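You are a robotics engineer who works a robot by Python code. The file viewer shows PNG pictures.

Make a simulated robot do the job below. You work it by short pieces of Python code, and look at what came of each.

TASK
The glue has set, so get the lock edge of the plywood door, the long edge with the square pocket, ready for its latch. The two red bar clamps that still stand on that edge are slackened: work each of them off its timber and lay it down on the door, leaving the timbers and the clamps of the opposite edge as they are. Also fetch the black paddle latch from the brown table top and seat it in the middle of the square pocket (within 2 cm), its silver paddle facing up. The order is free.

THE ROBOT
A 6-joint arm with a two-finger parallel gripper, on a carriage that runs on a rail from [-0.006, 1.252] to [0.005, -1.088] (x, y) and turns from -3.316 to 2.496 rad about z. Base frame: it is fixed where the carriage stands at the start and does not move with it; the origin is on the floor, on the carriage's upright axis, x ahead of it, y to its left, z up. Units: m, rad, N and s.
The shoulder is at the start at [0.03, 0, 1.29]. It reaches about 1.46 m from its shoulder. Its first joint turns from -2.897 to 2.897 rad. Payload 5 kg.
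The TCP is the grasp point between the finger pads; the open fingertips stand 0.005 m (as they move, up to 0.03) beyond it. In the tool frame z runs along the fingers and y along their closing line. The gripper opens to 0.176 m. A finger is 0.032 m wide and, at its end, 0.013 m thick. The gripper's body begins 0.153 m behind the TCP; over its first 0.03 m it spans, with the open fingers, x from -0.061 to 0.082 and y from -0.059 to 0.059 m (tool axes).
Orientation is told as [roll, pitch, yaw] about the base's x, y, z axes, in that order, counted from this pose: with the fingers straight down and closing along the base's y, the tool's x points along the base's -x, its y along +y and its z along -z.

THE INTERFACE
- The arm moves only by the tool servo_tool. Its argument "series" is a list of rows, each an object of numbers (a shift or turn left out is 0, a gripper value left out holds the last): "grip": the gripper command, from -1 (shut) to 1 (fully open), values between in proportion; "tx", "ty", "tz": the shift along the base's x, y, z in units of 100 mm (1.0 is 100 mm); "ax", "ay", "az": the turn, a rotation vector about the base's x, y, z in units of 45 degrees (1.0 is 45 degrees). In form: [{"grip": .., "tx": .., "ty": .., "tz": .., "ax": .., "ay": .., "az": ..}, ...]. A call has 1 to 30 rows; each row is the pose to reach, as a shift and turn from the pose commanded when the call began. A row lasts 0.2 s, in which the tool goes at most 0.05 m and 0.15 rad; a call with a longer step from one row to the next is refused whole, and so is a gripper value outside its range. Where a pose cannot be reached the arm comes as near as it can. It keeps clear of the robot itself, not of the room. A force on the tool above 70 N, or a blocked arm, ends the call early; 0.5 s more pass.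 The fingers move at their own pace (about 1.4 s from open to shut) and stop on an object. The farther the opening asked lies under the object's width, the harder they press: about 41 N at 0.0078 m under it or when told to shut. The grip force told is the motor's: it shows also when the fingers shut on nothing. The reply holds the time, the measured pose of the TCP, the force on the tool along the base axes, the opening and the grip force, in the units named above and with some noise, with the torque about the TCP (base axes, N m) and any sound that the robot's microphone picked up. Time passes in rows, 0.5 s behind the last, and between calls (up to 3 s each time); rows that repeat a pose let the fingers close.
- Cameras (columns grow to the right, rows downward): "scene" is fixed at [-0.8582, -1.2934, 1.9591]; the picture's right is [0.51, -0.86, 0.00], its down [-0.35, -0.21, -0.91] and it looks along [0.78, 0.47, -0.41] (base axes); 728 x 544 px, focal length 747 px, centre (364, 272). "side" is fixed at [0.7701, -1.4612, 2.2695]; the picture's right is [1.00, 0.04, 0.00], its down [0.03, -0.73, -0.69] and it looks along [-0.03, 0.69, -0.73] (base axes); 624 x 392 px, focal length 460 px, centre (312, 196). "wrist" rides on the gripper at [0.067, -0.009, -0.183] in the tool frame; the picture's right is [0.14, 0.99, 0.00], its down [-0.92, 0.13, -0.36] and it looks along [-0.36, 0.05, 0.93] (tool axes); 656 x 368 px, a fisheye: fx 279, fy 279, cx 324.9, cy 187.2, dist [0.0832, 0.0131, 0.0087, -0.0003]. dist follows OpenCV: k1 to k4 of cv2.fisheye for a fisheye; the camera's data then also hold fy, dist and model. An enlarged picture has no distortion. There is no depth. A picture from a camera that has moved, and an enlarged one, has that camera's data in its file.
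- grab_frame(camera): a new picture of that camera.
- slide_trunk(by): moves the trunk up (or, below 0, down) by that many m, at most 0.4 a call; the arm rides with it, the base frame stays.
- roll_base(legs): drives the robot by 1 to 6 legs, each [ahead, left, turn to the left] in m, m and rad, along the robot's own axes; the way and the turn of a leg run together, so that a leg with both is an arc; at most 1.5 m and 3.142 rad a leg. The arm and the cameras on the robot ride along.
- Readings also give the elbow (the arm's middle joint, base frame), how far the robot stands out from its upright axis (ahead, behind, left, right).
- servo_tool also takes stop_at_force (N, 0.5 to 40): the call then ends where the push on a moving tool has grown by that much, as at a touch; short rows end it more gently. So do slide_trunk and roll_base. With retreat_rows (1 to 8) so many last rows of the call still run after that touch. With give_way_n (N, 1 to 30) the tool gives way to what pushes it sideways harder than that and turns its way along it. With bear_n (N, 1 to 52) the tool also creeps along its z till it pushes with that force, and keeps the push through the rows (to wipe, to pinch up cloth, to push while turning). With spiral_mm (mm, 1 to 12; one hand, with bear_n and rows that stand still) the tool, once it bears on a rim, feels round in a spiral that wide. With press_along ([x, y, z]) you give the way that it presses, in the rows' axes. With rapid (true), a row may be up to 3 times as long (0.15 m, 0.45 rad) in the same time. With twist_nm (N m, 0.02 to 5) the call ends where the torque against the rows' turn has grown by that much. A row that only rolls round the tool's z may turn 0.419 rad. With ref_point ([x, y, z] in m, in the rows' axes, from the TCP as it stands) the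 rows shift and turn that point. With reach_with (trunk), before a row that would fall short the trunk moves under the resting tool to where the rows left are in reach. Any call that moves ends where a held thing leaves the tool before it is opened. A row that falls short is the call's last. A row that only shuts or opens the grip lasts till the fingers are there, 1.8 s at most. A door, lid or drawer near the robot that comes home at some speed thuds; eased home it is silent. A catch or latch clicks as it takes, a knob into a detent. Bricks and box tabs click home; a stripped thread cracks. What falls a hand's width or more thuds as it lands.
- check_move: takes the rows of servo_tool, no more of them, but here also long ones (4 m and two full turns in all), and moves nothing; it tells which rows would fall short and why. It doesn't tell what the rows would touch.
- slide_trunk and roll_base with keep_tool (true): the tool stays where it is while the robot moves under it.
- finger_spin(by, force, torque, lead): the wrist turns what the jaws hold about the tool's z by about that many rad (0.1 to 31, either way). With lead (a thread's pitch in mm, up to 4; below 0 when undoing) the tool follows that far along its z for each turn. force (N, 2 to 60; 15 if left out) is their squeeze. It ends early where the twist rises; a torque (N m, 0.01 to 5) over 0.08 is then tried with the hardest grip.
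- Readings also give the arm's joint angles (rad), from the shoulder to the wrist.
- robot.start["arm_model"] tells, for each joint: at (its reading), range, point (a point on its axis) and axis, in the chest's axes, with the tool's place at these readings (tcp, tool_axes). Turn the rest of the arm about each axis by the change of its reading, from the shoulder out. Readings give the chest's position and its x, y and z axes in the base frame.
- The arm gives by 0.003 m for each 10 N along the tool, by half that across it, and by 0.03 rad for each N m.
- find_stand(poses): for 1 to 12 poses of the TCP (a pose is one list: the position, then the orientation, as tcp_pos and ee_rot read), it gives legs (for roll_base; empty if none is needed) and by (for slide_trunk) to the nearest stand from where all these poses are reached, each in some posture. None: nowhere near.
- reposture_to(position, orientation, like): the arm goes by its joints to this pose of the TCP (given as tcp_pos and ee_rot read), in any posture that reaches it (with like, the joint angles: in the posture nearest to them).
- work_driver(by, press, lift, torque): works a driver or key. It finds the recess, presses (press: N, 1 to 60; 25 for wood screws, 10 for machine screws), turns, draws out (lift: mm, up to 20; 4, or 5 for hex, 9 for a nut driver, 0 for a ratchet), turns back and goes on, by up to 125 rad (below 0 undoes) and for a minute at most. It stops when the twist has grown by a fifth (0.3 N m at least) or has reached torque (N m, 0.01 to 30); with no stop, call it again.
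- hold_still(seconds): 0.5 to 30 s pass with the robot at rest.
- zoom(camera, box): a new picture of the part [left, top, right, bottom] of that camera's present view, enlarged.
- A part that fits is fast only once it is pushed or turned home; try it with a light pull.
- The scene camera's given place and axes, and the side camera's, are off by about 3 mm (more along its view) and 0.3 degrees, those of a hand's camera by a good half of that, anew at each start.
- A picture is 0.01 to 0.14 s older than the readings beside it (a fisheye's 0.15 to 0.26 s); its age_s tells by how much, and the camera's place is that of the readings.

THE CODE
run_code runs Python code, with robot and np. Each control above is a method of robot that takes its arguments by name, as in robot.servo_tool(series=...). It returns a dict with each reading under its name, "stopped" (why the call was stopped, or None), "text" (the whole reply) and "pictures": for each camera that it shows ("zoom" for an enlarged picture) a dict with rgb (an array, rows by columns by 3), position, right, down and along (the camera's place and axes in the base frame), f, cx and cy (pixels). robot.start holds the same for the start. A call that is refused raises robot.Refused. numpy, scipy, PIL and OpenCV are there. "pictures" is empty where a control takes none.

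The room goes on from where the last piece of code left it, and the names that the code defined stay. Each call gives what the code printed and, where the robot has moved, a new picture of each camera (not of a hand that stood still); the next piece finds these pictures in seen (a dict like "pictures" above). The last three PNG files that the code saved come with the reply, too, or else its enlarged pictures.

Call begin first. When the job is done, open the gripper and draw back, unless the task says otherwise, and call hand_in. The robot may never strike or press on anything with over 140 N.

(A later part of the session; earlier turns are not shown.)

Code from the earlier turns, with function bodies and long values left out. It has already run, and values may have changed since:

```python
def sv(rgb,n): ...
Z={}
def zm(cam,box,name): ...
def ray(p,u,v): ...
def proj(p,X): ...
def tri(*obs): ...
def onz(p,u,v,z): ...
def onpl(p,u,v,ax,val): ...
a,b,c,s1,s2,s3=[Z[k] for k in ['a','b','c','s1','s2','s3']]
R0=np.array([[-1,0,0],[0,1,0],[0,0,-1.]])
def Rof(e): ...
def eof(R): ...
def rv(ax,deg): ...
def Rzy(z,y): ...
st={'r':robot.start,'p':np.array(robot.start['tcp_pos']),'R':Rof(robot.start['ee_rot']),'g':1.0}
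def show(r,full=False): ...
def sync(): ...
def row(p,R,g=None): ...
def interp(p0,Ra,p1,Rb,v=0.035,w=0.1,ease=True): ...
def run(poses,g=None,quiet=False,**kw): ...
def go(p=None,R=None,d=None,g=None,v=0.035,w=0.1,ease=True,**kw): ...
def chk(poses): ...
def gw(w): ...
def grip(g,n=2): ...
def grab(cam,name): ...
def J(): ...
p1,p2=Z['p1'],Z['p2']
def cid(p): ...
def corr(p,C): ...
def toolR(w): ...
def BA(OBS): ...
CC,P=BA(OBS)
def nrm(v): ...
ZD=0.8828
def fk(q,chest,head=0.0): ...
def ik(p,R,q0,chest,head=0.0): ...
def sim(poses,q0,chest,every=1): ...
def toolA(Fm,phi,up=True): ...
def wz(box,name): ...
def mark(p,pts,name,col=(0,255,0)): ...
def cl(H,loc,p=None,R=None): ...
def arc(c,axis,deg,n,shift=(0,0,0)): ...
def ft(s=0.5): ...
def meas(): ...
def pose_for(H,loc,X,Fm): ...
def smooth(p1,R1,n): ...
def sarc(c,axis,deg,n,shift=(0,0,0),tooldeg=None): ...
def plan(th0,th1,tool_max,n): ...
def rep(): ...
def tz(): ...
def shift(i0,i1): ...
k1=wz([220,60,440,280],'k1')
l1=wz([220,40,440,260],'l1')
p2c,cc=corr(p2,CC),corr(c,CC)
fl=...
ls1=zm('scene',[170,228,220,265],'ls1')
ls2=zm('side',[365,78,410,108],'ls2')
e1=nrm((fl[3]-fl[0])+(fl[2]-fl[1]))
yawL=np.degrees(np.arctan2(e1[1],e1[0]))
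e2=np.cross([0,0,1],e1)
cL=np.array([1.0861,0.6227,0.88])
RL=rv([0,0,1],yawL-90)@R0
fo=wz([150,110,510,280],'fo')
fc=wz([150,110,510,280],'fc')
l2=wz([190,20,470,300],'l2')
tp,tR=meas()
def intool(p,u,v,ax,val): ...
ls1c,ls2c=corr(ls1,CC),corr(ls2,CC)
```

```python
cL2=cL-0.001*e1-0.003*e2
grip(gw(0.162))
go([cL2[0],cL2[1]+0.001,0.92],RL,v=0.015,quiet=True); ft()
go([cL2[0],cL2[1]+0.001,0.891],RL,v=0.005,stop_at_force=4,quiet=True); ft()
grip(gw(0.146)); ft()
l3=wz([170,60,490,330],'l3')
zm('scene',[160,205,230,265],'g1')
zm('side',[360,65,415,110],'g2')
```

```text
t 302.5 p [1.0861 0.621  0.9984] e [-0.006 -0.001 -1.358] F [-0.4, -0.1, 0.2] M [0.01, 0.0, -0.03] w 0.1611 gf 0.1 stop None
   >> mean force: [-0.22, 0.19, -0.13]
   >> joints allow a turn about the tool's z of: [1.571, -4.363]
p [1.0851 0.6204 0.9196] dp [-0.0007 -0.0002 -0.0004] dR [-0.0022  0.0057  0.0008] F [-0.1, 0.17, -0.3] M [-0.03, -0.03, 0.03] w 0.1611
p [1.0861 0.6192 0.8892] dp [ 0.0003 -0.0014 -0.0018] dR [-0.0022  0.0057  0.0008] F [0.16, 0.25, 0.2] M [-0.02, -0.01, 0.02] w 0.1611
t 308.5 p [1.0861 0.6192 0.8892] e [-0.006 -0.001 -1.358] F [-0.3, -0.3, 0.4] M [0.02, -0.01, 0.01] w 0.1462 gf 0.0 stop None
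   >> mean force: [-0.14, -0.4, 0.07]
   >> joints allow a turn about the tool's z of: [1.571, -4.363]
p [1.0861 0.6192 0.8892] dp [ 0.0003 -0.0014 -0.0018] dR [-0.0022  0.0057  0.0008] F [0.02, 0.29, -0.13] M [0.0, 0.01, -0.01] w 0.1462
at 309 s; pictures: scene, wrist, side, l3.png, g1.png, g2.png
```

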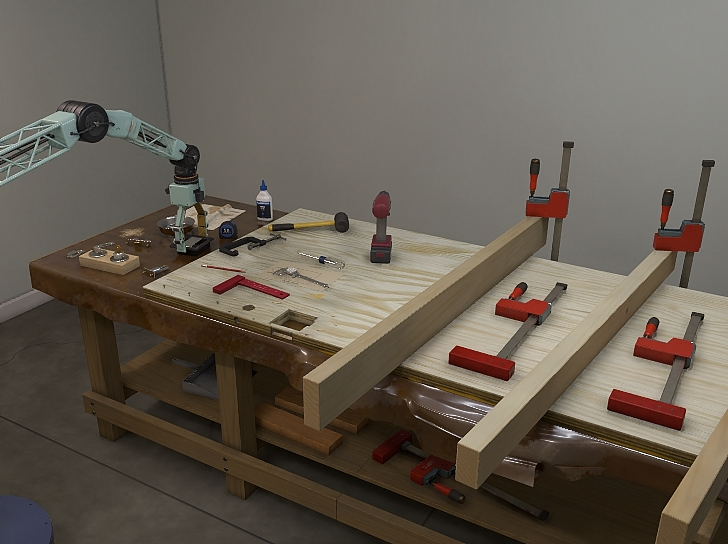

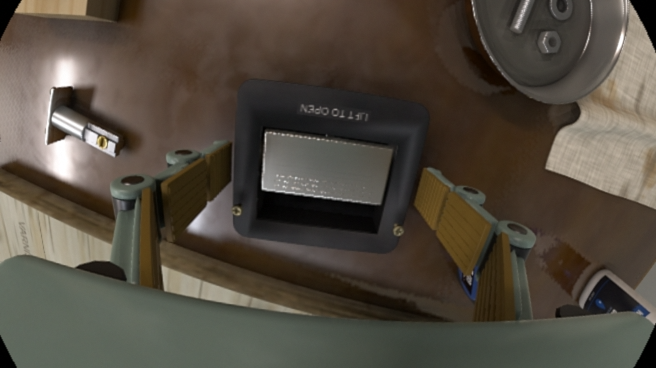

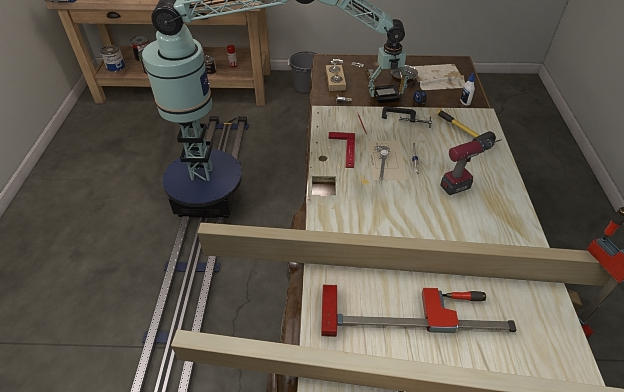

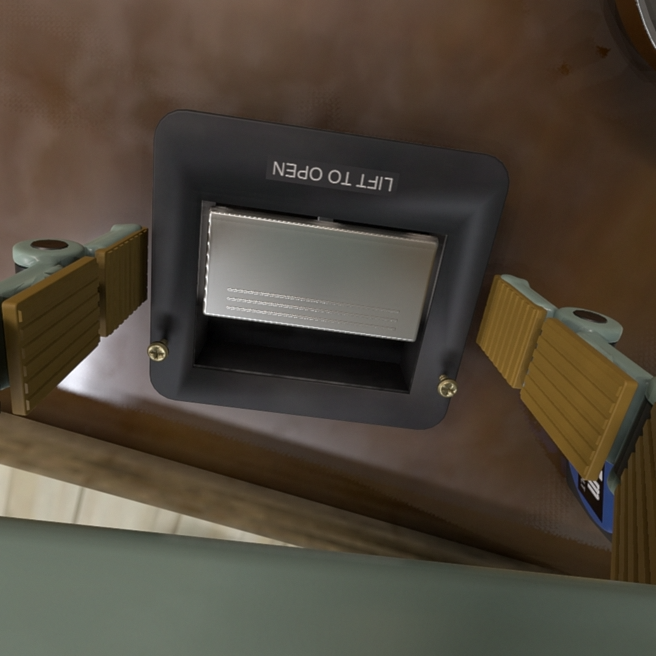

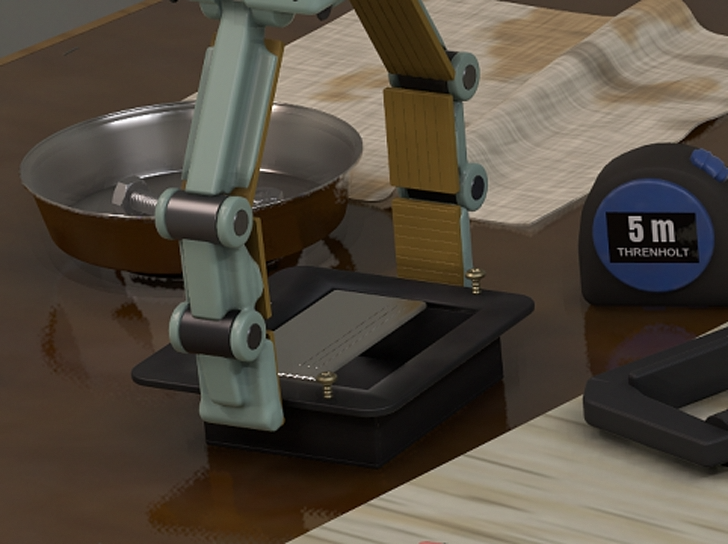

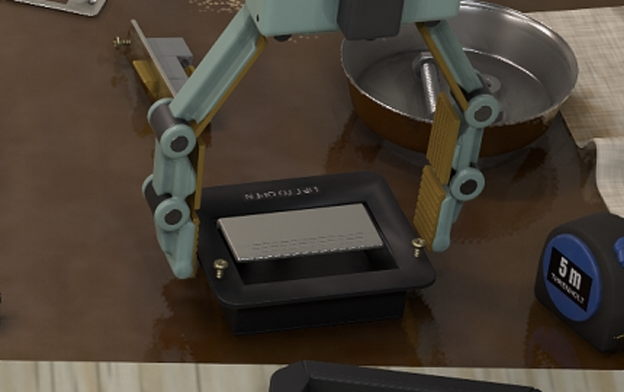

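```python
go(d=[0,0,0.0015],v=0.001,ease=False,quiet=True)
grip(gw(0.139)); grip(gw(0.129),3); ft()
l4=wz([170,60,490,330],'l4'); pg,Rg=meas()
go(d=[0,0,0.02],v=0.005,quiet=True); ft()
zm('scene',[160,205,230,265],'g1')
l5=wz([170,60,490,330],'l5')
```

```text
t 310.4 p [1.0861 0.6192 0.8914] e [-0.005 -0.001 -1.358] F [0.0, 0.5, 0.1] M [-0.03, -0.01, -0.01] w 0.1389 gf 0.1 stop None
   >> mean force: [0.04, -0.07, -0.01]
   >> joints allow a turn about the tool's z of: [1.571, -4.363]
t 311.4 p [1.0858 0.6191 0.8919] e [-0.005 -0.001 -1.358] F [0.4, -0.1, 1.7] M [-0.16, 0.24, 0.05] w 0.1358 gf 31.6 stop None
   >> mean force: [-0.1, -0.2, 0.46]
   >> joints allow a turn about the tool's z of: [1.571, -4.363]
p [1.0857 0.6191 0.8918] dp [-0.0001 -0.0015 -0.0007] dR [-0.0022  0.0057  0.0008] F [1.23, 0.38, 0.34] M [-0.17, 0.19, 0.02] w 0.1358
p [1.0865 0.6191 0.9107] dp [ 0.0007 -0.0015 -0.0018] dR [ 0.0014 -0.0017  0.0018] F [-0.02, -0.25, -4.06] M [-0.02, -0.01, -0.02] w 0.1358
at 314 s; pictures: scene, wrist, side, l4.png, g1.png, l5.png
```

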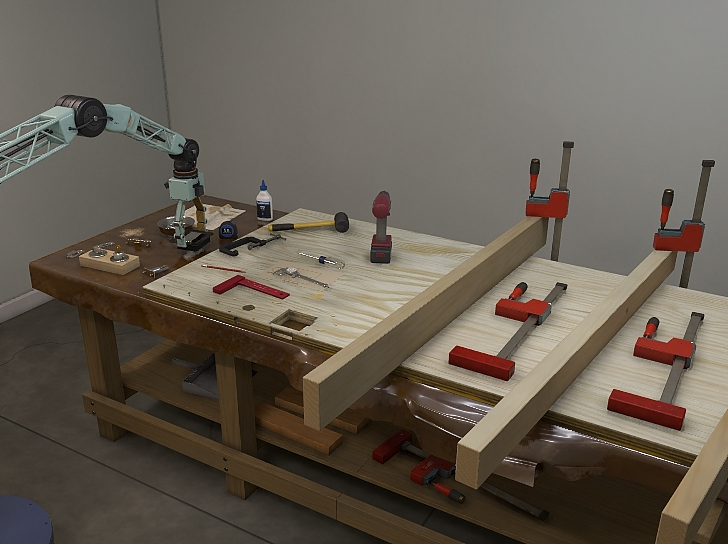

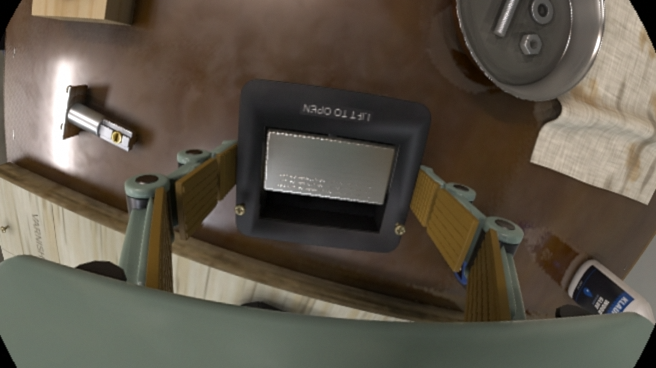

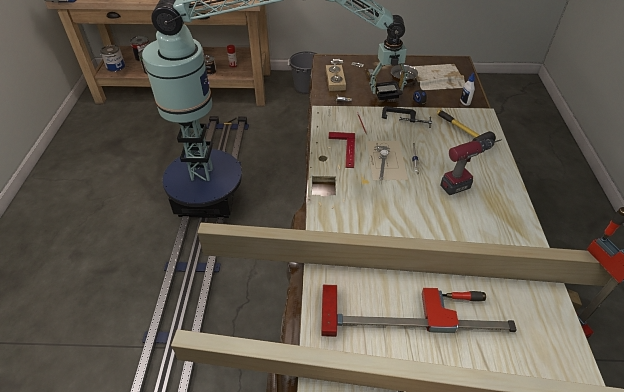

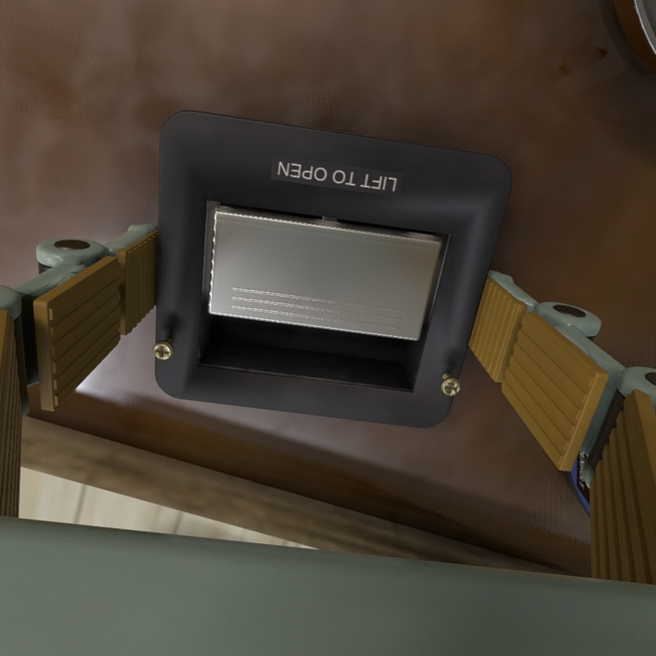

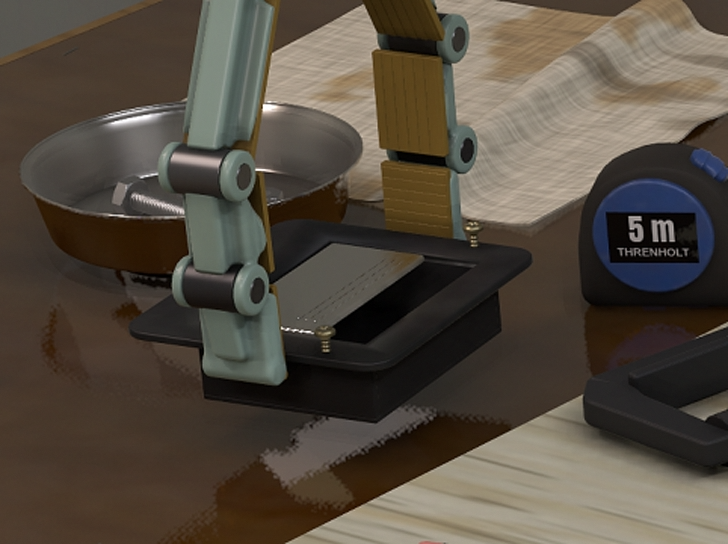

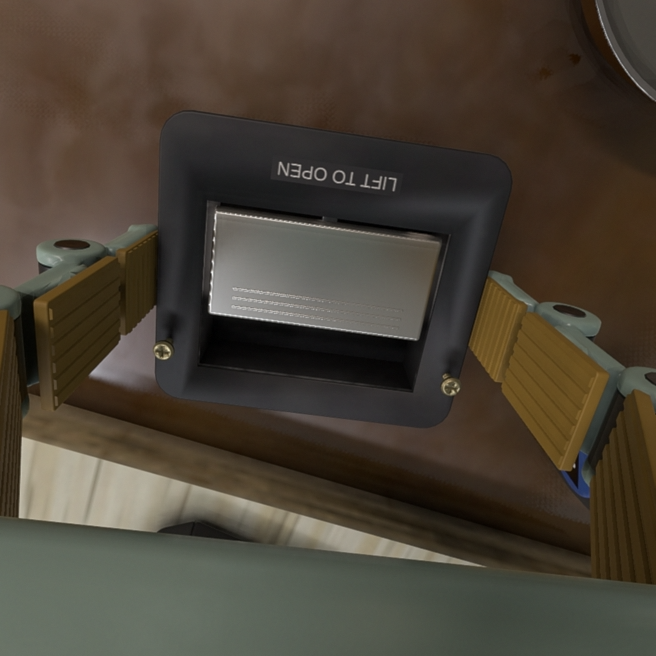

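```python
run(smooth(st['p']+[0,0,0.11],st['R'],8),quiet=True)
run(smooth(np.array([0.78,0.45,1.02]),R0,20),quiet=True); ft(); J()
r=robot.roll_base(legs=[[0,-0.53,0]]); show(r); J(); sync()
pkc=np.array([0.7678,-0.0835,ZD])
run(smooth(np.array([pkc[0]+0.002,pkc[1],0.945]),R0,10),quiet=True); ft()
m1=wz([170,60,490,330],'m1')
m2=corr(zm('scene',[255,270,335,350],'m2'),CC)
m3=corr(zm('side',[295,150,355,210],'m3'),CC)
```

```text
p [0.7809 0.4484 1.0194] dp [ 0.0009 -0.0016 -0.0006] dR [-0.004  0.004 -0.003] F [0.12, 0.15, -4.16] M [-0.01, -0.02, -0.02] w 0.1358
J [0.209, 0.766, 0.0, 1.817, -0.009, 0.56, -0.197] elbow [0.5001, 0.5092, 1.7265] base [-0.0036, 0.6119, 0.0] chest [-0.0028, 0.6102, 1.2892] [-0.257, 0.093] [0.848, 0.247, 0.873, 1.928]
t 324.2 p [ 0.7797 -0.0882  1.0188] e [-0.005  0.002 -0.006] F [-0.5, 0.4, -4.2] M [-0.06, 0.01, -0.01] w 0.1358 gf 32.0 stop None
J [0.208, 0.766, 0.0, 1.819, -0.009, 0.557, -0.202] elbow [0.5001, -0.0253, 1.7291] base [-0.0002, 0.0793, -0.008] chest [0.0004, 0.0795, 1.2905] [-0.257, 0.093] [0.847, 0.247, 1.405, 1.399]
p [ 0.7695 -0.0857  0.9451] dp [-0.0003 -0.0022  0.0001] dR [-0.004 -0.     0.002] F [0.22, 0.18, -4.33] M [-0.03, 0.02, -0.01] w 0.1358
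at 327 s; pictures: scene, wrist, side, m1.png, m2.png, m3.png
```

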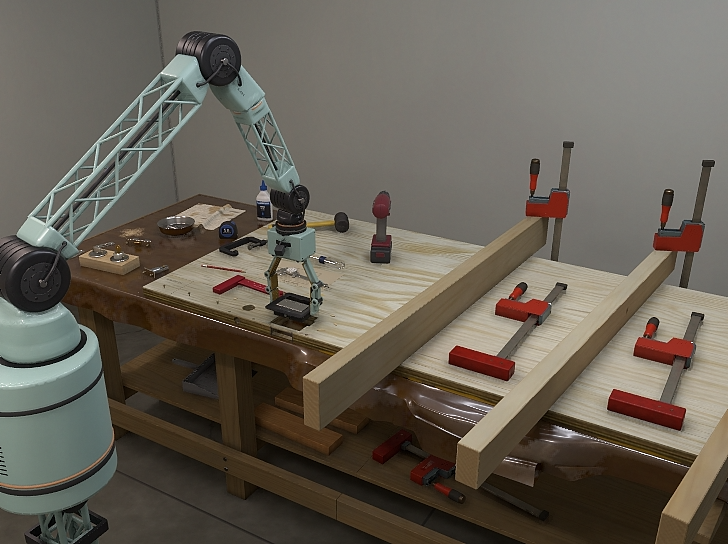

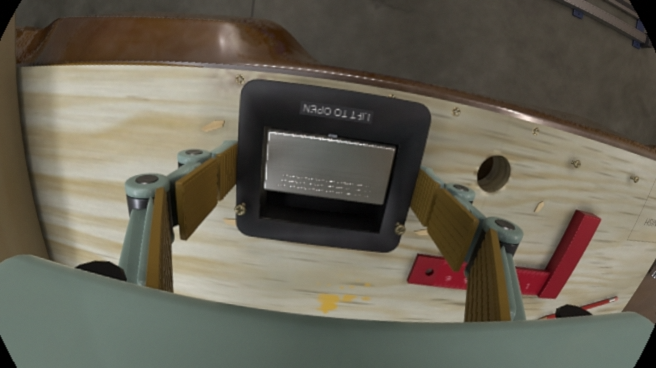

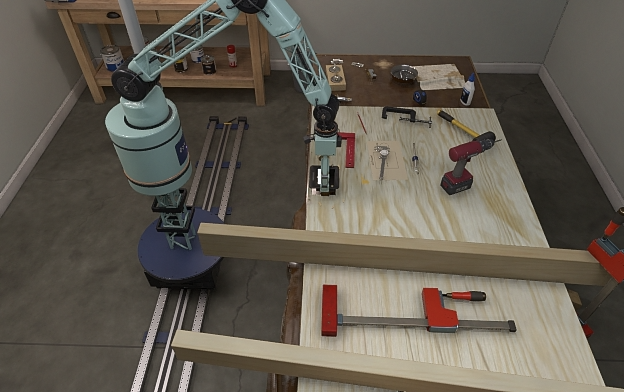

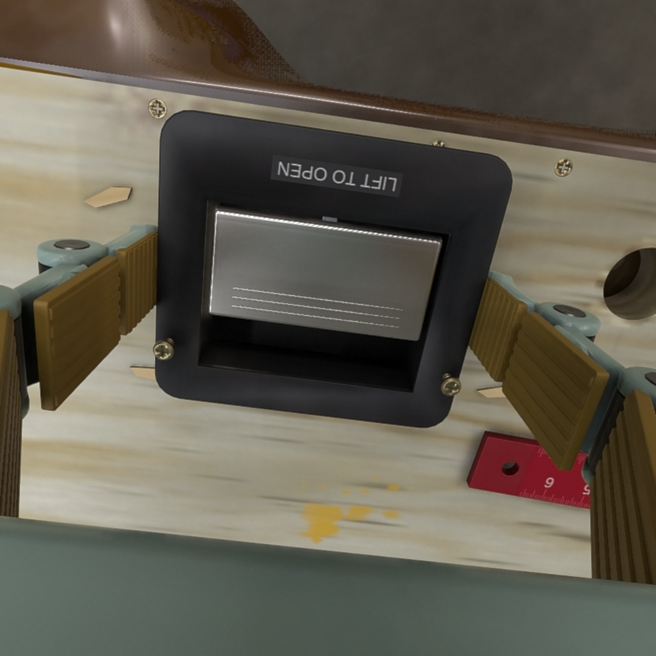

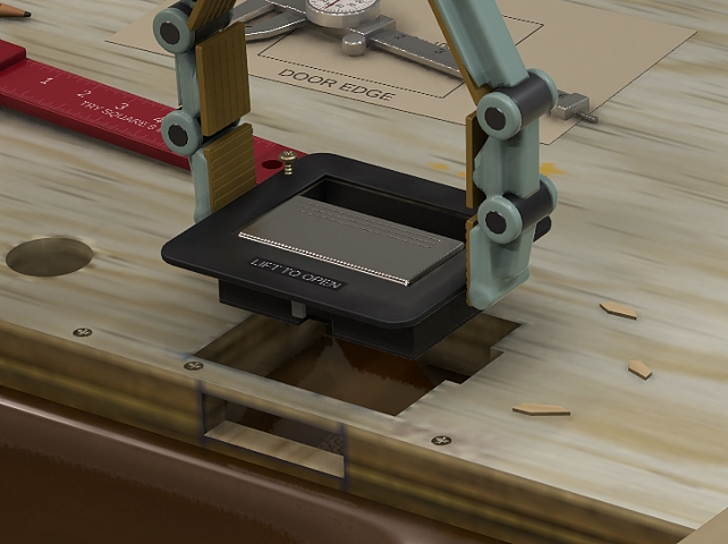

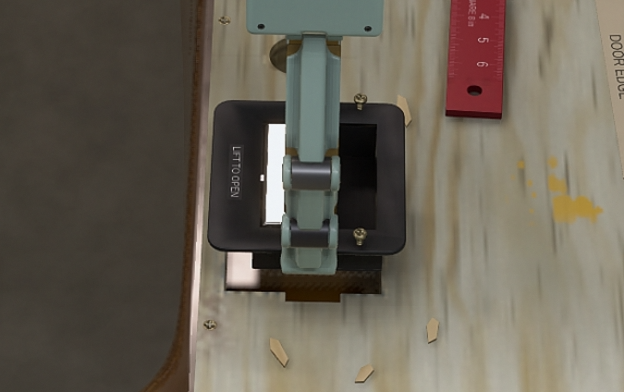

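```python
X,e=tri((m2,416,358),(m3,252,269)); print(X,e)
print(onz(m2,219,300,X[2]),onz(m3,381,269,X[2]))
print('pocket in same views',tri((m2,393,416),(m3,225,291)),tri((m2,525,324),(m3,382,293)),onz(m2,192,355,ZD))
print('door screws in wrist view',onz(m1,157,108,ZD),onz(m1,564,167,ZD),'ref',onz(k1,126,72,ZD),onz(k1,597,138,ZD))
print('flange screws',tri((m1,163,350),(m3,361,233)),tri((m1,451,385),(m3,361,98),(m2,288,155)))
```

```text
[ 0.7365 -0.1378  0.9031] [0.0003, 0.0003]
[ 0.7364 -0.0304  0.9031] [ 0.818  -0.1352  0.9031]
pocket in same views (array([ 0.7193, -0.137 ,  0.8818]), [0.0006, 0.0006]) (array([ 0.8194, -0.1382,  0.8831]), [0.0007, 0.0007]) [ 0.7184 -0.0278  0.8828]
door screws in wrist view [ 0.7099 -0.169   0.8828] [0.709  0.0261 0.8828] ref [ 0.71   -0.1691  0.8828] [0.7091 0.0261 0.8828]
flange screws (array([ 0.8032, -0.1455,  0.9444]), [0.0011, 0.0011]) (array([ 0.8024, -0.0226,  0.945 ]), [0.0014, 0.001, 0.0006])
at 327 s; pictures: none, as the robot has not moved
```

```python
go(d=[-0.005,0.0005,-0.014],v=0.004,quiet=True); ft()
m2=corr(zm('scene',[255,280,335,350],'m2'),CC)
r=go(d=[0,0,-0.02],v=0.002,ease=False,stop_at_force=4); ft()
zm('scene',[255,280,335,350],'g1')
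zm('side',[295,150,355,210],'g2')
```

```text
p [ 0.7639 -0.0848  0.933 ] dp [-0.0009 -0.0018  0.002 ] dR [-0.004  0.001  0.002] F [-0.28, -0.22, -4.53] M [-0.03, -0.03, -0.03] w 0.1358
t 332.1 p [ 0.7647 -0.0841  0.9118] e [-0.004  0.001  0.002] F [-0.2, 0.2, -4.3] M [0.03, 0.02, 0.01] w 0.1358 gf 31.3 stop None
   >> joints allow a turn about the tool's z of: [3.142, -2.793]
p [ 0.7646 -0.0841  0.9119] dp [-0.0002 -0.0011  0.0009] dR [-0.004 -0.     0.002] F [-0.15, -0.12, -3.87] M [-0.02, -0.01, -0.02] w 0.1358
at 333 s; pictures: scene, wrist, side, m2.png, g1.png, g2.png
```

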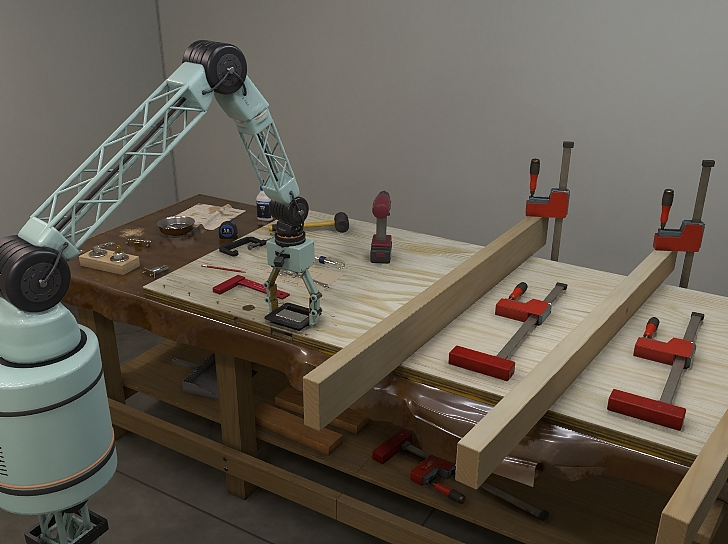

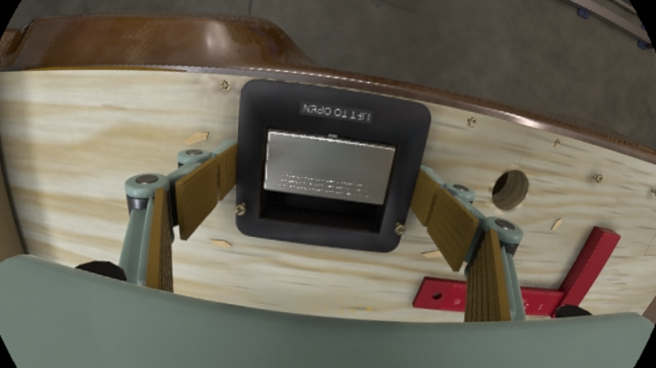

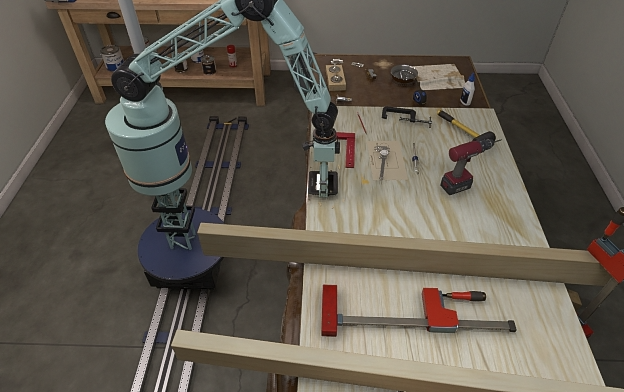

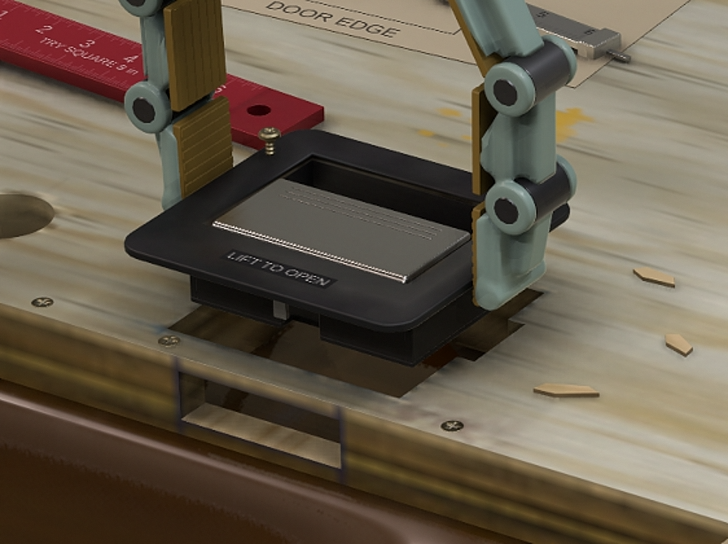

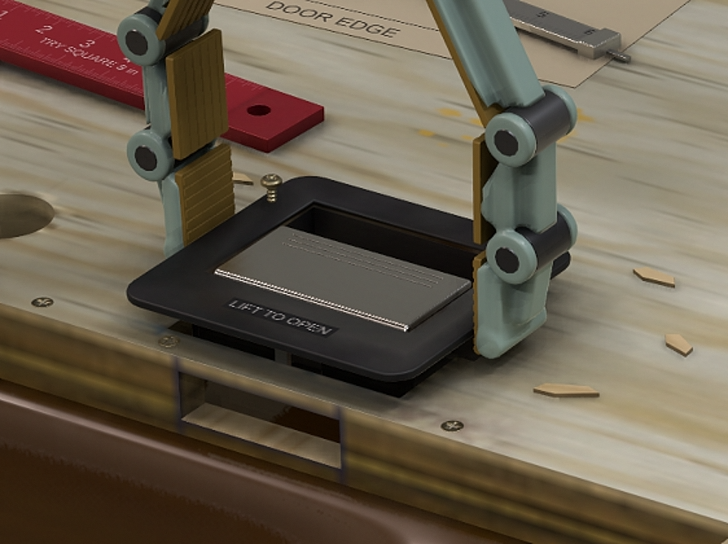

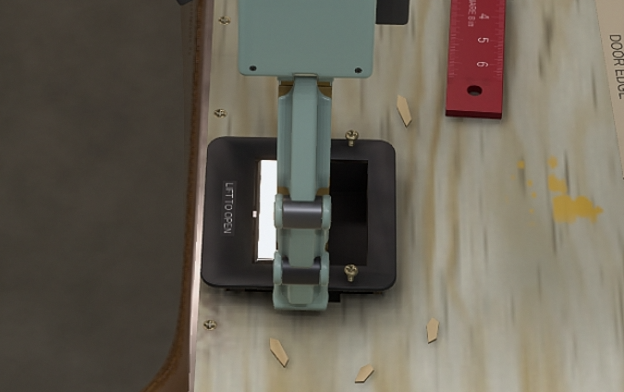

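```python
r=go(d=[0,0,-0.014],v=0.001,ease=False,stop_at_force=4); ft()
zm('scene',[255,280,335,350],'g1')
if st['r']['tcp_pos'][2]<0.906:
    grip(gw(0.1335),3); grip(gw(0.1385),3); ft(); grip(gw(0.15),3); ft()
zm('scene',[255,280,335,350],'g2')
```

```text
t 335.5 p [ 0.7646 -0.0829  0.9038] e [ 0.    -0.003  0.003] F [0.0, 0.1, -2.6] M [0.06, 0.02, -0.01] w 0.1358 gf 31.6 stop stopped in row 12: the force on the tool changed by as much as was asked; the commanded pose now lies on the row's line, as far along as the tool got
   >> joints allow a turn about the tool's z of: [3.142, -2.793]
   >> stopped in row 12: the force on the tool changed by as much as was asked; the commanded pose now lies on the row's line, as far along as the tool got
p [ 0.7647 -0.0829  0.9038] dp [0.0001 0.     0.    ] dR [-0.     0.002 -0.002] F [-0.12, -0.05, -2.69] M [0.04, 0.03, 0.02] w 0.1358
t 337.1 p [ 0.7647 -0.0829  0.9037] e [0.    0.002 0.   ] F [-0.8, 0.3, -3.8] M [-0.01, -0.04, 0.03] w 0.1358 gf 9.7 stop None
   >> mean force: [-0.27, 0.07, -3.27]
   >> joints allow a turn about the tool's z of: [3.142, -2.793]
t 337.9 p [ 0.7647 -0.0829  0.9037] e [0. 0. 0.] F [-0.1, -0.6, 0.0] M [0.02, 0.01, 0.05] w 0.1385 gf 0.1 stop None
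   >> mean force: [0.18, 0.26, -0.86]
   >> joints allow a turn about the tool's z of: [3.142, -2.793]
p [ 0.7647 -0.0829  0.9036] dp [ 0.0001  0.     -0.0002] dR [-0.     0.003 -0.003] F [0.33, 0.46, -0.14] M [0.02, 0.0, 0.03] w 0.1385
t 339.6 p [ 0.7647 -0.0829  0.9036] e [0. 0. 0.] F [0.2, 0.5, -0.5] M [0.0, -0.02, 0.01] w 0.1491 gf 0.1 stop None
   >> mean force: [-0.23, -0.03, 0.16]
   >> joints allow a turn about the tool's z of: [3.142, -2.793]
p [ 0.7647 -0.0829  0.9037] dp [ 0.0001  0.     -0.0001] dR [-0.     0.003 -0.003] F [-0.28, -0.1, -0.15] M [-0.01, -0.02, 0.01] w 0.1491
at 340 s; pictures: scene, wrist, side, g1.png, g2.png
```

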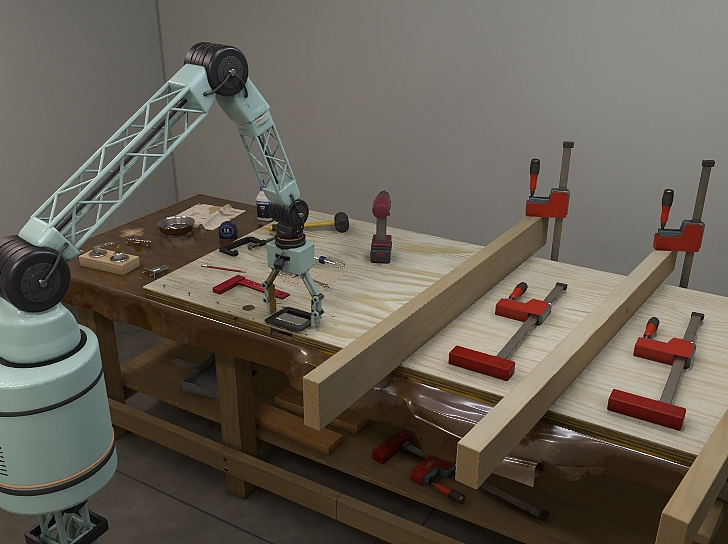

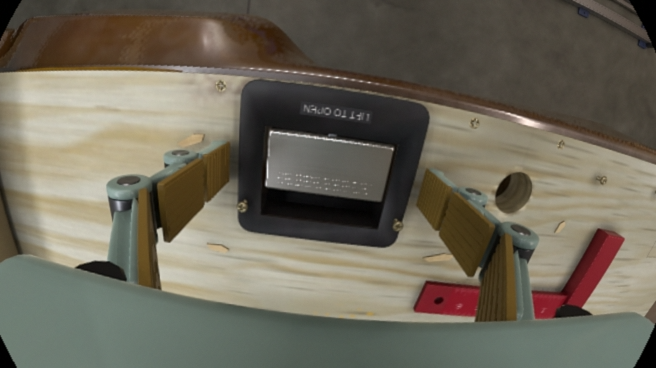

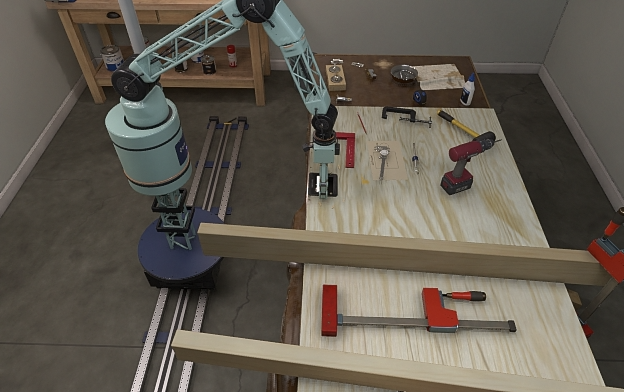

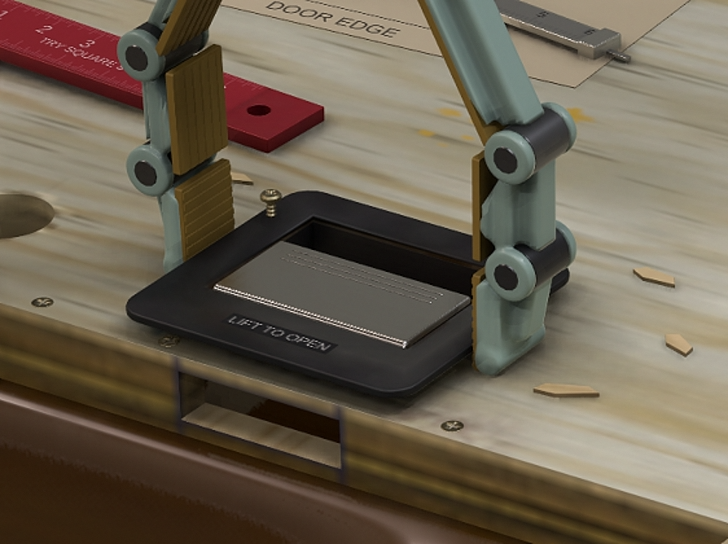

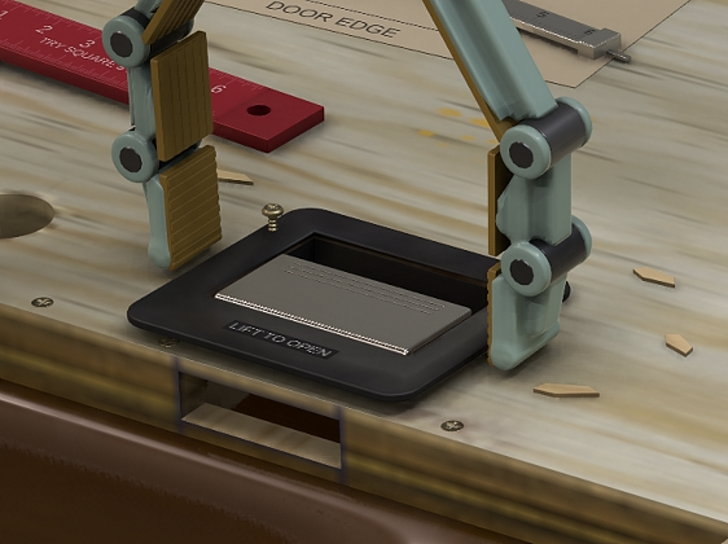

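```python
go(d=[0,0,0.03],v=0.008,quiet=True)
go(d=[0,0,0.09],v=0.03,g=1.0,quiet=True); ft()
n1=wz([230,50,430,250],'n1')
go(d=[0,0.25,0.1],v=0.035,quiet=True); ft()
n2=corr(zm('scene',[258,295,328,347],'n2'),CC)
n3=corr(zm('side',[300,165,350,205],'n3'),CC)
sv(Z['n1']['rgb'],'n1.png')
```

```text
p [ 0.765  -0.083   1.0236] dp [ 0.0004 -0.0001 -0.0002] dR [-0.     0.002 -0.001] F [-0.25, 0.22, -0.07] M [0.0, 0.01, -0.01] w 0.176
p [0.7679 0.1663 1.1238] dp [ 0.0033 -0.0008 -0.    ] dR [-0.     0.002 -0.003] F [0.31, 0.01, -0.09] M [0.02, -0.02, 0.01] w 0.176
at 346 s; pictures: scene, wrist, side, n2.png, n3.png, n1.png
```

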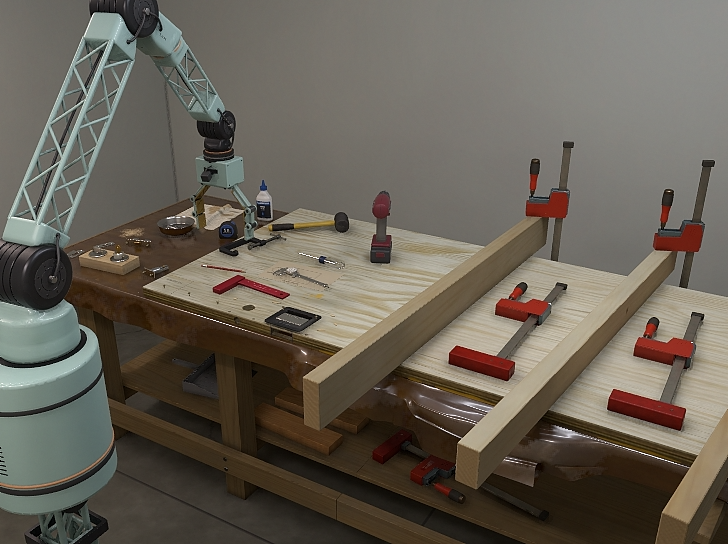

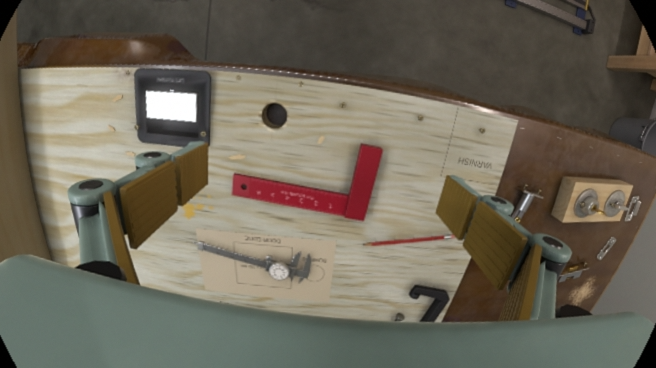

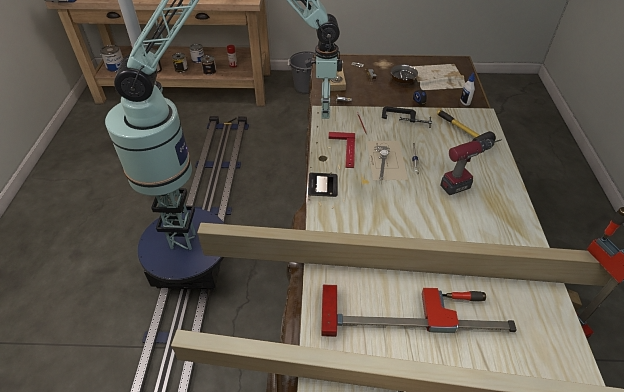

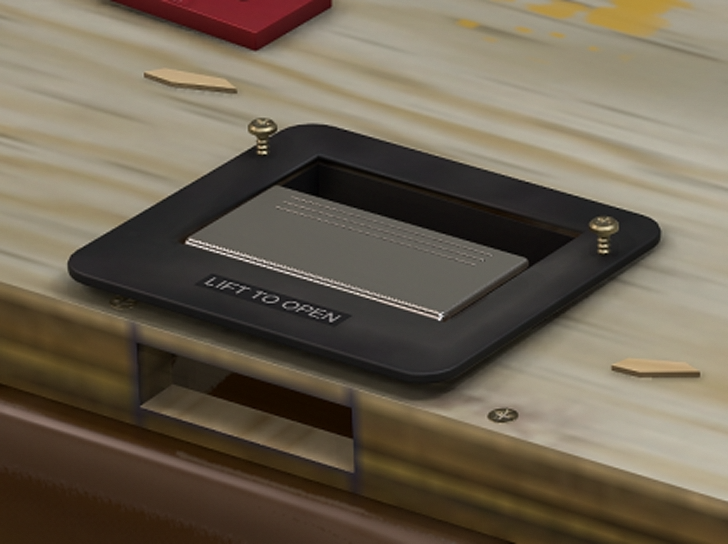

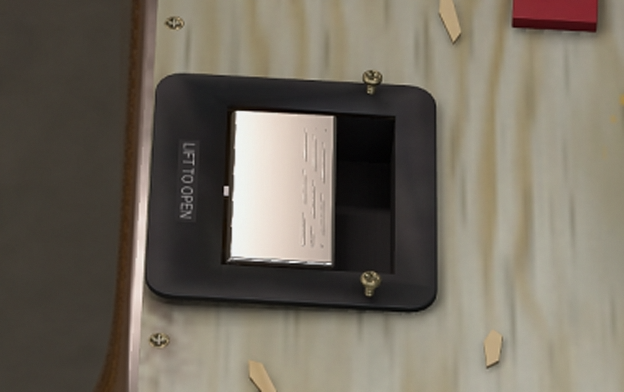

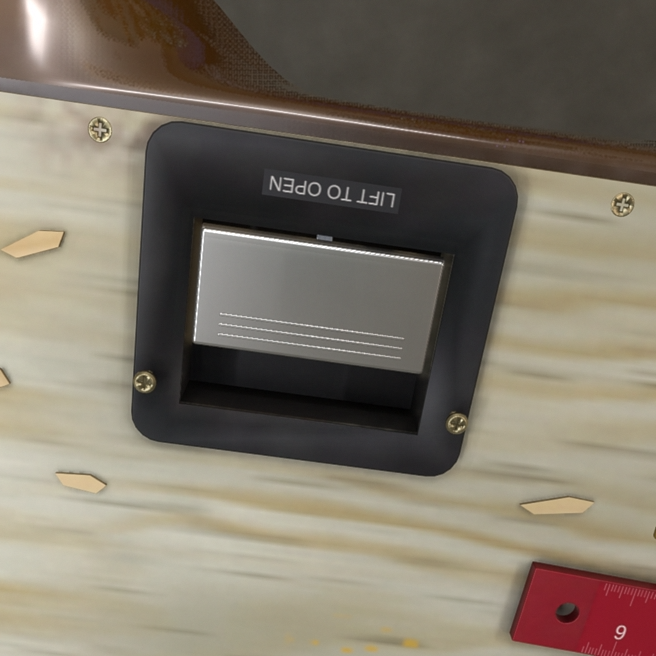

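```python
Q={}
for n,obs in {'pad -x-y':[(n1,203,229),(n2,441,318),(n3,230,263)],'pad -x+y':[(n1,444,263),(n2,187,241),(n3,233,111)],'pad +x-y':[(n1,194,343),(n2,528,259),(n3,332,265)],'pad +x+y':[(n1,426,373),(n2,277,185),(n3,335,116)],
 'scr -y':[(n1,145,381),(n2,604,222),(n3,370,279)],'scr +y':[(n1,456,423),(n2,262,125),(n3,372,77)],
 'rec +x+y':[(n1,417,433),(n2,320,156),(n3,395,117)],'rec +x-y':[(n1,179,403),(n2,584,232),(n3,394,274)],
 'door scr':[(n1,99,129),(n2,502,414),(n3,160,340)]}.items():
    Q[n],e=tri(*obs); print(n,Q[n],e)
```

```text
pad -x-y [ 0.7396 -0.1275  0.8891] [0.0003, 0.0008, 0.0006]
pad -x+y [ 0.7388 -0.0369  0.8904] [0.0007, 0.0003, 0.0005]
pad +x-y [ 0.7832 -0.1273  0.8887] [0.0002, 0.0003, 0.0003]
pad +x+y [ 0.7832 -0.0359  0.8884] [0.0006, 0.0006, 0.0003]
scr -y [ 0.7988 -0.1437  0.898 ] [0.0003, 0.0004, 0.0004]
scr +y [ 0.7987 -0.021   0.898 ] [0.0006, 0.0007, 0.0003]
rec +x+y [ 0.8092 -0.0336  0.8861] [0.0003, 0.0003, 0.0003]
rec +x-y [ 0.809  -0.1305  0.8872] [0.0009, 0.0011, 0.0005]
door scr [ 0.7109 -0.1685  0.8835] [0.0005, 0.0007, 0.0006]
at 346 s; pictures: none, as the robot has not moved
```

```python
go([0.6,0.0,1.15],R0,quiet=True)
r=robot.roll_base(legs=[[0,0.40,0]],keep_tool=True); show(r); J(); sync()
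Rv=rv([0,1,0],-68)@R0
camp=np.array([0.40,-0.083,0.888]); pv_=camp-Rv@np.array([0.067,-0.009,-0.183]); print(pv_)
ps=interp(st['p'],st['R'],np.array([pv_[0]-0.02,pv_[1],1.05]),Rv)+interp(np.array([pv_[0]-0.02,pv_[1],1.05]),Rv,pv_,Rv,v=0.02)
sim(ps,st['r']['joint angles'],st['r']['chest position'],4)
```

```text
t 357.4 p [0.602  0.0067 1.1505] e [0.001 0.    0.002] F [0.3, 0.5, -0.2] M [0.04, 0.03, -0.01] w 0.176 gf 0.0 stop None
J [0.684, 0.592, 0.0, 1.824, 0.0, 0.726, -0.696] elbow [0.3334, 0.2291, 1.8066] base [-0.0043, 0.484, -0.007] chest [-0.0032, 0.484, 1.2906] [-0.257, 0.093] [0.68, 0.247, 1.0, 1.803]
[ 0.5948 -0.074   0.8816]
0 [0.601 0.004 1.148] [ 0.71  0.59  1.84  0.03  0.69 -0.73] el [0.33 0.23 1.81] wr [0.59 0.   1.48]  
4 [ 0.593 -0.02   1.117] [ 0.86  0.58  2.04  0.88  0.39 -1.65] el [0.28 0.19 1.81] wr [ 0.46 -0.02  1.42]  
8 [ 0.584 -0.047  1.084] [ 1.03  0.7   2.17  1.84  0.68 -2.77] el [0.26 0.1  1.76] wr [ 0.35 -0.05  1.32]  
10 [ 0.579 -0.061  1.067] [ 1.1   0.8   2.2   1.95  0.93 -2.98] el [0.25 0.04 1.71] wr [ 0.3  -0.06  1.25]  [6]
11 [ 0.577 -0.067  1.058] [ 1.14  0.86  2.19  1.96  1.05 -3.05] el [0.25 0.01 1.68] wr [ 0.28 -0.07  1.21]  [6]
12 [ 0.576 -0.072  1.053] [ 1.16  0.91  2.19  1.96  1.14 -3.09] el [ 0.24 -0.01  1.66] wr [ 0.27 -0.07  1.19]  [6]
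13 [ 0.575 -0.074  1.05 ] [ 1.17  0.93  2.18  1.96  1.17 -3.11] el [ 0.24 -0.02  1.64] wr [ 0.27 -0.07  1.17]  [6]
14 [ 0.576 -0.074  1.044] [ 1.16  0.94  2.18  1.97  1.18 -3.12] el [ 0.24 -0.02  1.64] wr [ 0.27 -0.07  1.17]  [6]
15 [ 0.577 -0.074  1.031] [ 1.16  0.96  2.17  1.98  1.18 -3.13] el [ 0.25 -0.03  1.63] wr [ 0.27 -0.07  1.16]  [6]
16 [ 0.579 -0.074  1.013] [ 1.16  0.99  2.16  1.99  1.19 -3.15] el [ 0.25 -0.04  1.61] wr [ 0.27 -0.07  1.14]  [6]
17 [ 0.581 -0.074  0.994] [ 1.16  1.02  2.15  2.    1.2  -3.17] el [ 0.26 -0.05  1.59] wr [ 0.27 -0.07  1.12]  [6]
18 [ 0.584 -0.074  0.975] [ 1.15  1.05  2.13  2.01  1.21 -3.19] el [ 0.27 -0.05  1.57] wr [ 0.27 -0.07  1.1 ]  [6]
19 [ 0.586 -0.074  0.956] [ 1.15  1.09  2.12  2.01  1.21 -3.2 ] el [ 0.27 -0.06  1.55] wr [ 0.28 -0.07  1.08]  [6]
20 [ 0.588 -0.074  0.938] [ 1.15  1.12  2.1   2.02  1.22 -3.22] el [ 0.28 -0.07  1.53] wr [ 0.28 -0.07  1.06]  [6]
21 [ 0.59  -0.074  0.919] [ 1.14  1.15  2.08  2.03  1.23 -3.23] el [ 0.28 -0.07  1.52] wr [ 0.28 -0.07  1.04]  [6]
22 [ 0.593 -0.074  0.9  ] [ 1.14  1.18  2.07  2.04  1.23 -3.24] el [ 0.29 -0.08  1.5 ] wr [ 0.28 -0.07  1.03]  [6]
23 [ 0.594 -0.074  0.888] [ 1.14  1.2   2.05  2.04  1.23 -3.25] el [ 0.29 -0.08  1.49] wr [ 0.29 -0.07  1.01]  [6]
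24 [ 0.595 -0.074  0.882] [ 1.14  1.21  2.05  2.04  1.24 -3.25] el [ 0.29 -0.08  1.48] wr [ 0.29 -0.07  1.01]  [6]
at 357 s; pictures: scene, wrist, side
```

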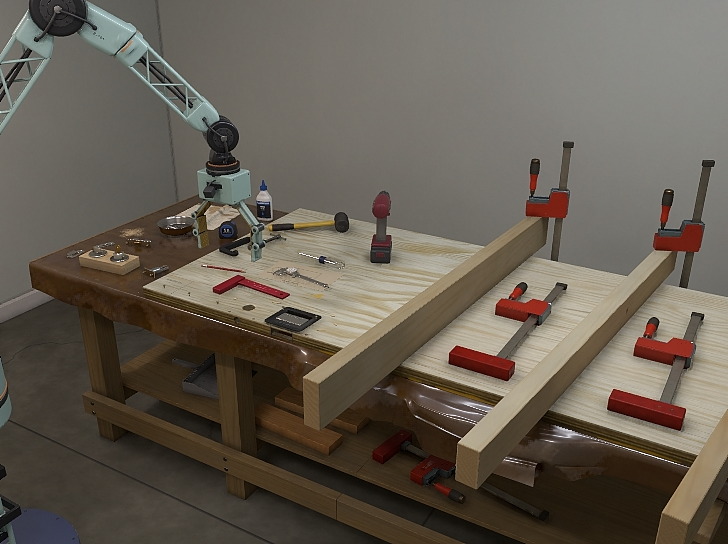

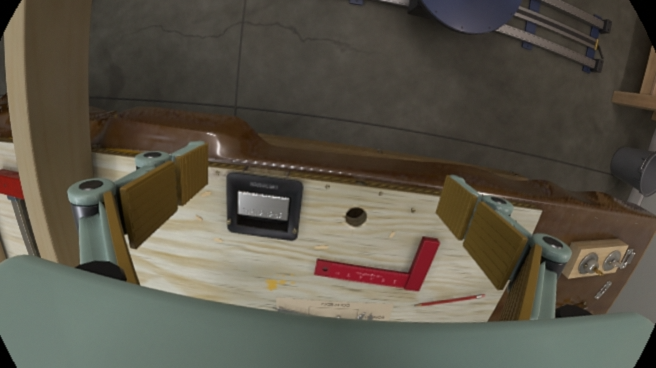

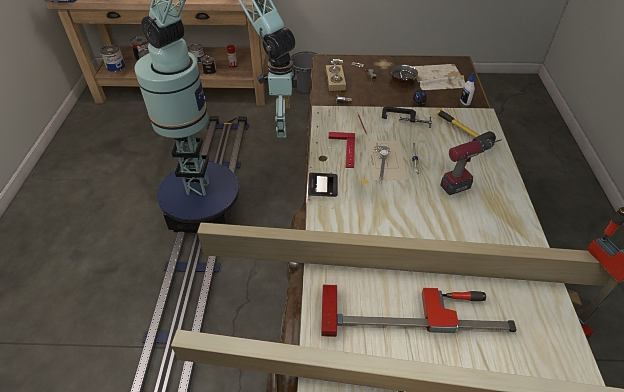

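```python
Rv=rv([0,1,0],-68)@R0@rv([0,0,1],28)
camp=np.array([0.385,-0.083,0.890]); pv_=camp-Rv@np.array([0.067,-0.009,-0.183]); print(pv_)
up_=np.array([pv_[0]-0.02,pv_[1],1.06])
ps=interp(st['p'],st['R'],up_,Rv,w=0.07)+interp(up_,Rv,pv_,Rv,v=0.02)
qf=sim(ps,st['r']['joint angles'],st['r']['chest position'],6)
if qf[6]>-2.95:
    run(ps,quiet=True); ft(); J()
    w=robot.grab_frame(camera='wrist')['pictures']['wrist']; u,v=proj(w,[0.71,-0.083,0.88]); print(u,v)
    o1=wz([int(u-80),int(v-60),int(u+80),int(v+60)],'o1')
```

```text
[ 0.5784 -0.1065  0.8802]
0 [0.601 0.005 1.149] [ 0.7   0.59  1.83  0.03  0.71 -0.72] el [0.33 0.23 1.8 ] wr [0.59 0.   1.48]  
6 [ 0.588 -0.029  1.122] [ 0.88  0.59  1.98  0.75  0.49 -1.4 ] el [0.28 0.17 1.8 ] wr [ 0.47 -0.05  1.43]  
12 [ 0.574 -0.065  1.093] [ 1.06  0.69  2.09  1.57  0.68 -2.22] el [0.25 0.09 1.76] wr [ 0.35 -0.09  1.34]  
18 [ 0.561 -0.101  1.065] [ 1.19  0.88  2.13  1.87  1.08 -2.53] el [ 0.22 -0.01  1.67] wr [ 0.26 -0.11  1.21]  
24 [ 0.564 -0.107  1.006] [ 1.2   1.01  2.1   1.93  1.18 -2.62] el [ 0.23 -0.05  1.6 ] wr [ 0.26 -0.11  1.13]  
30 [ 0.576 -0.107  0.898] [ 1.18  1.18  2.01  1.98  1.21 -2.71] el [ 0.26 -0.09  1.5 ] wr [ 0.27 -0.11  1.02]  
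32 [ 0.578 -0.107  0.88 ] [ 1.18  1.21  2.    1.98  1.21 -2.72] el [ 0.26 -0.09  1.48] wr [ 0.27 -0.11  1.01]  
p [ 0.5778 -0.1075  0.8799] dp [-0.0006 -0.001  -0.0003] dR [-0.003   0.0008  0.0016] F [0.22, -0.04, 0.02] M [0.02, 0.01, 0.0] w 0.176
J [1.175, 1.21, 0.0, 1.998, 1.981, 1.211, -2.719] elbow [0.2659, -0.0948, 1.4791] base [-0.0042, 0.4841, -0.007] chest [-0.0032, 0.4841, 1.2907] [-0.257, 0.093] [0.611, 0.247, 1.0, 1.803]
357.61315819885726 177.44235723009294
at 365 s; pictures: scene, wrist, side, o1.png
```

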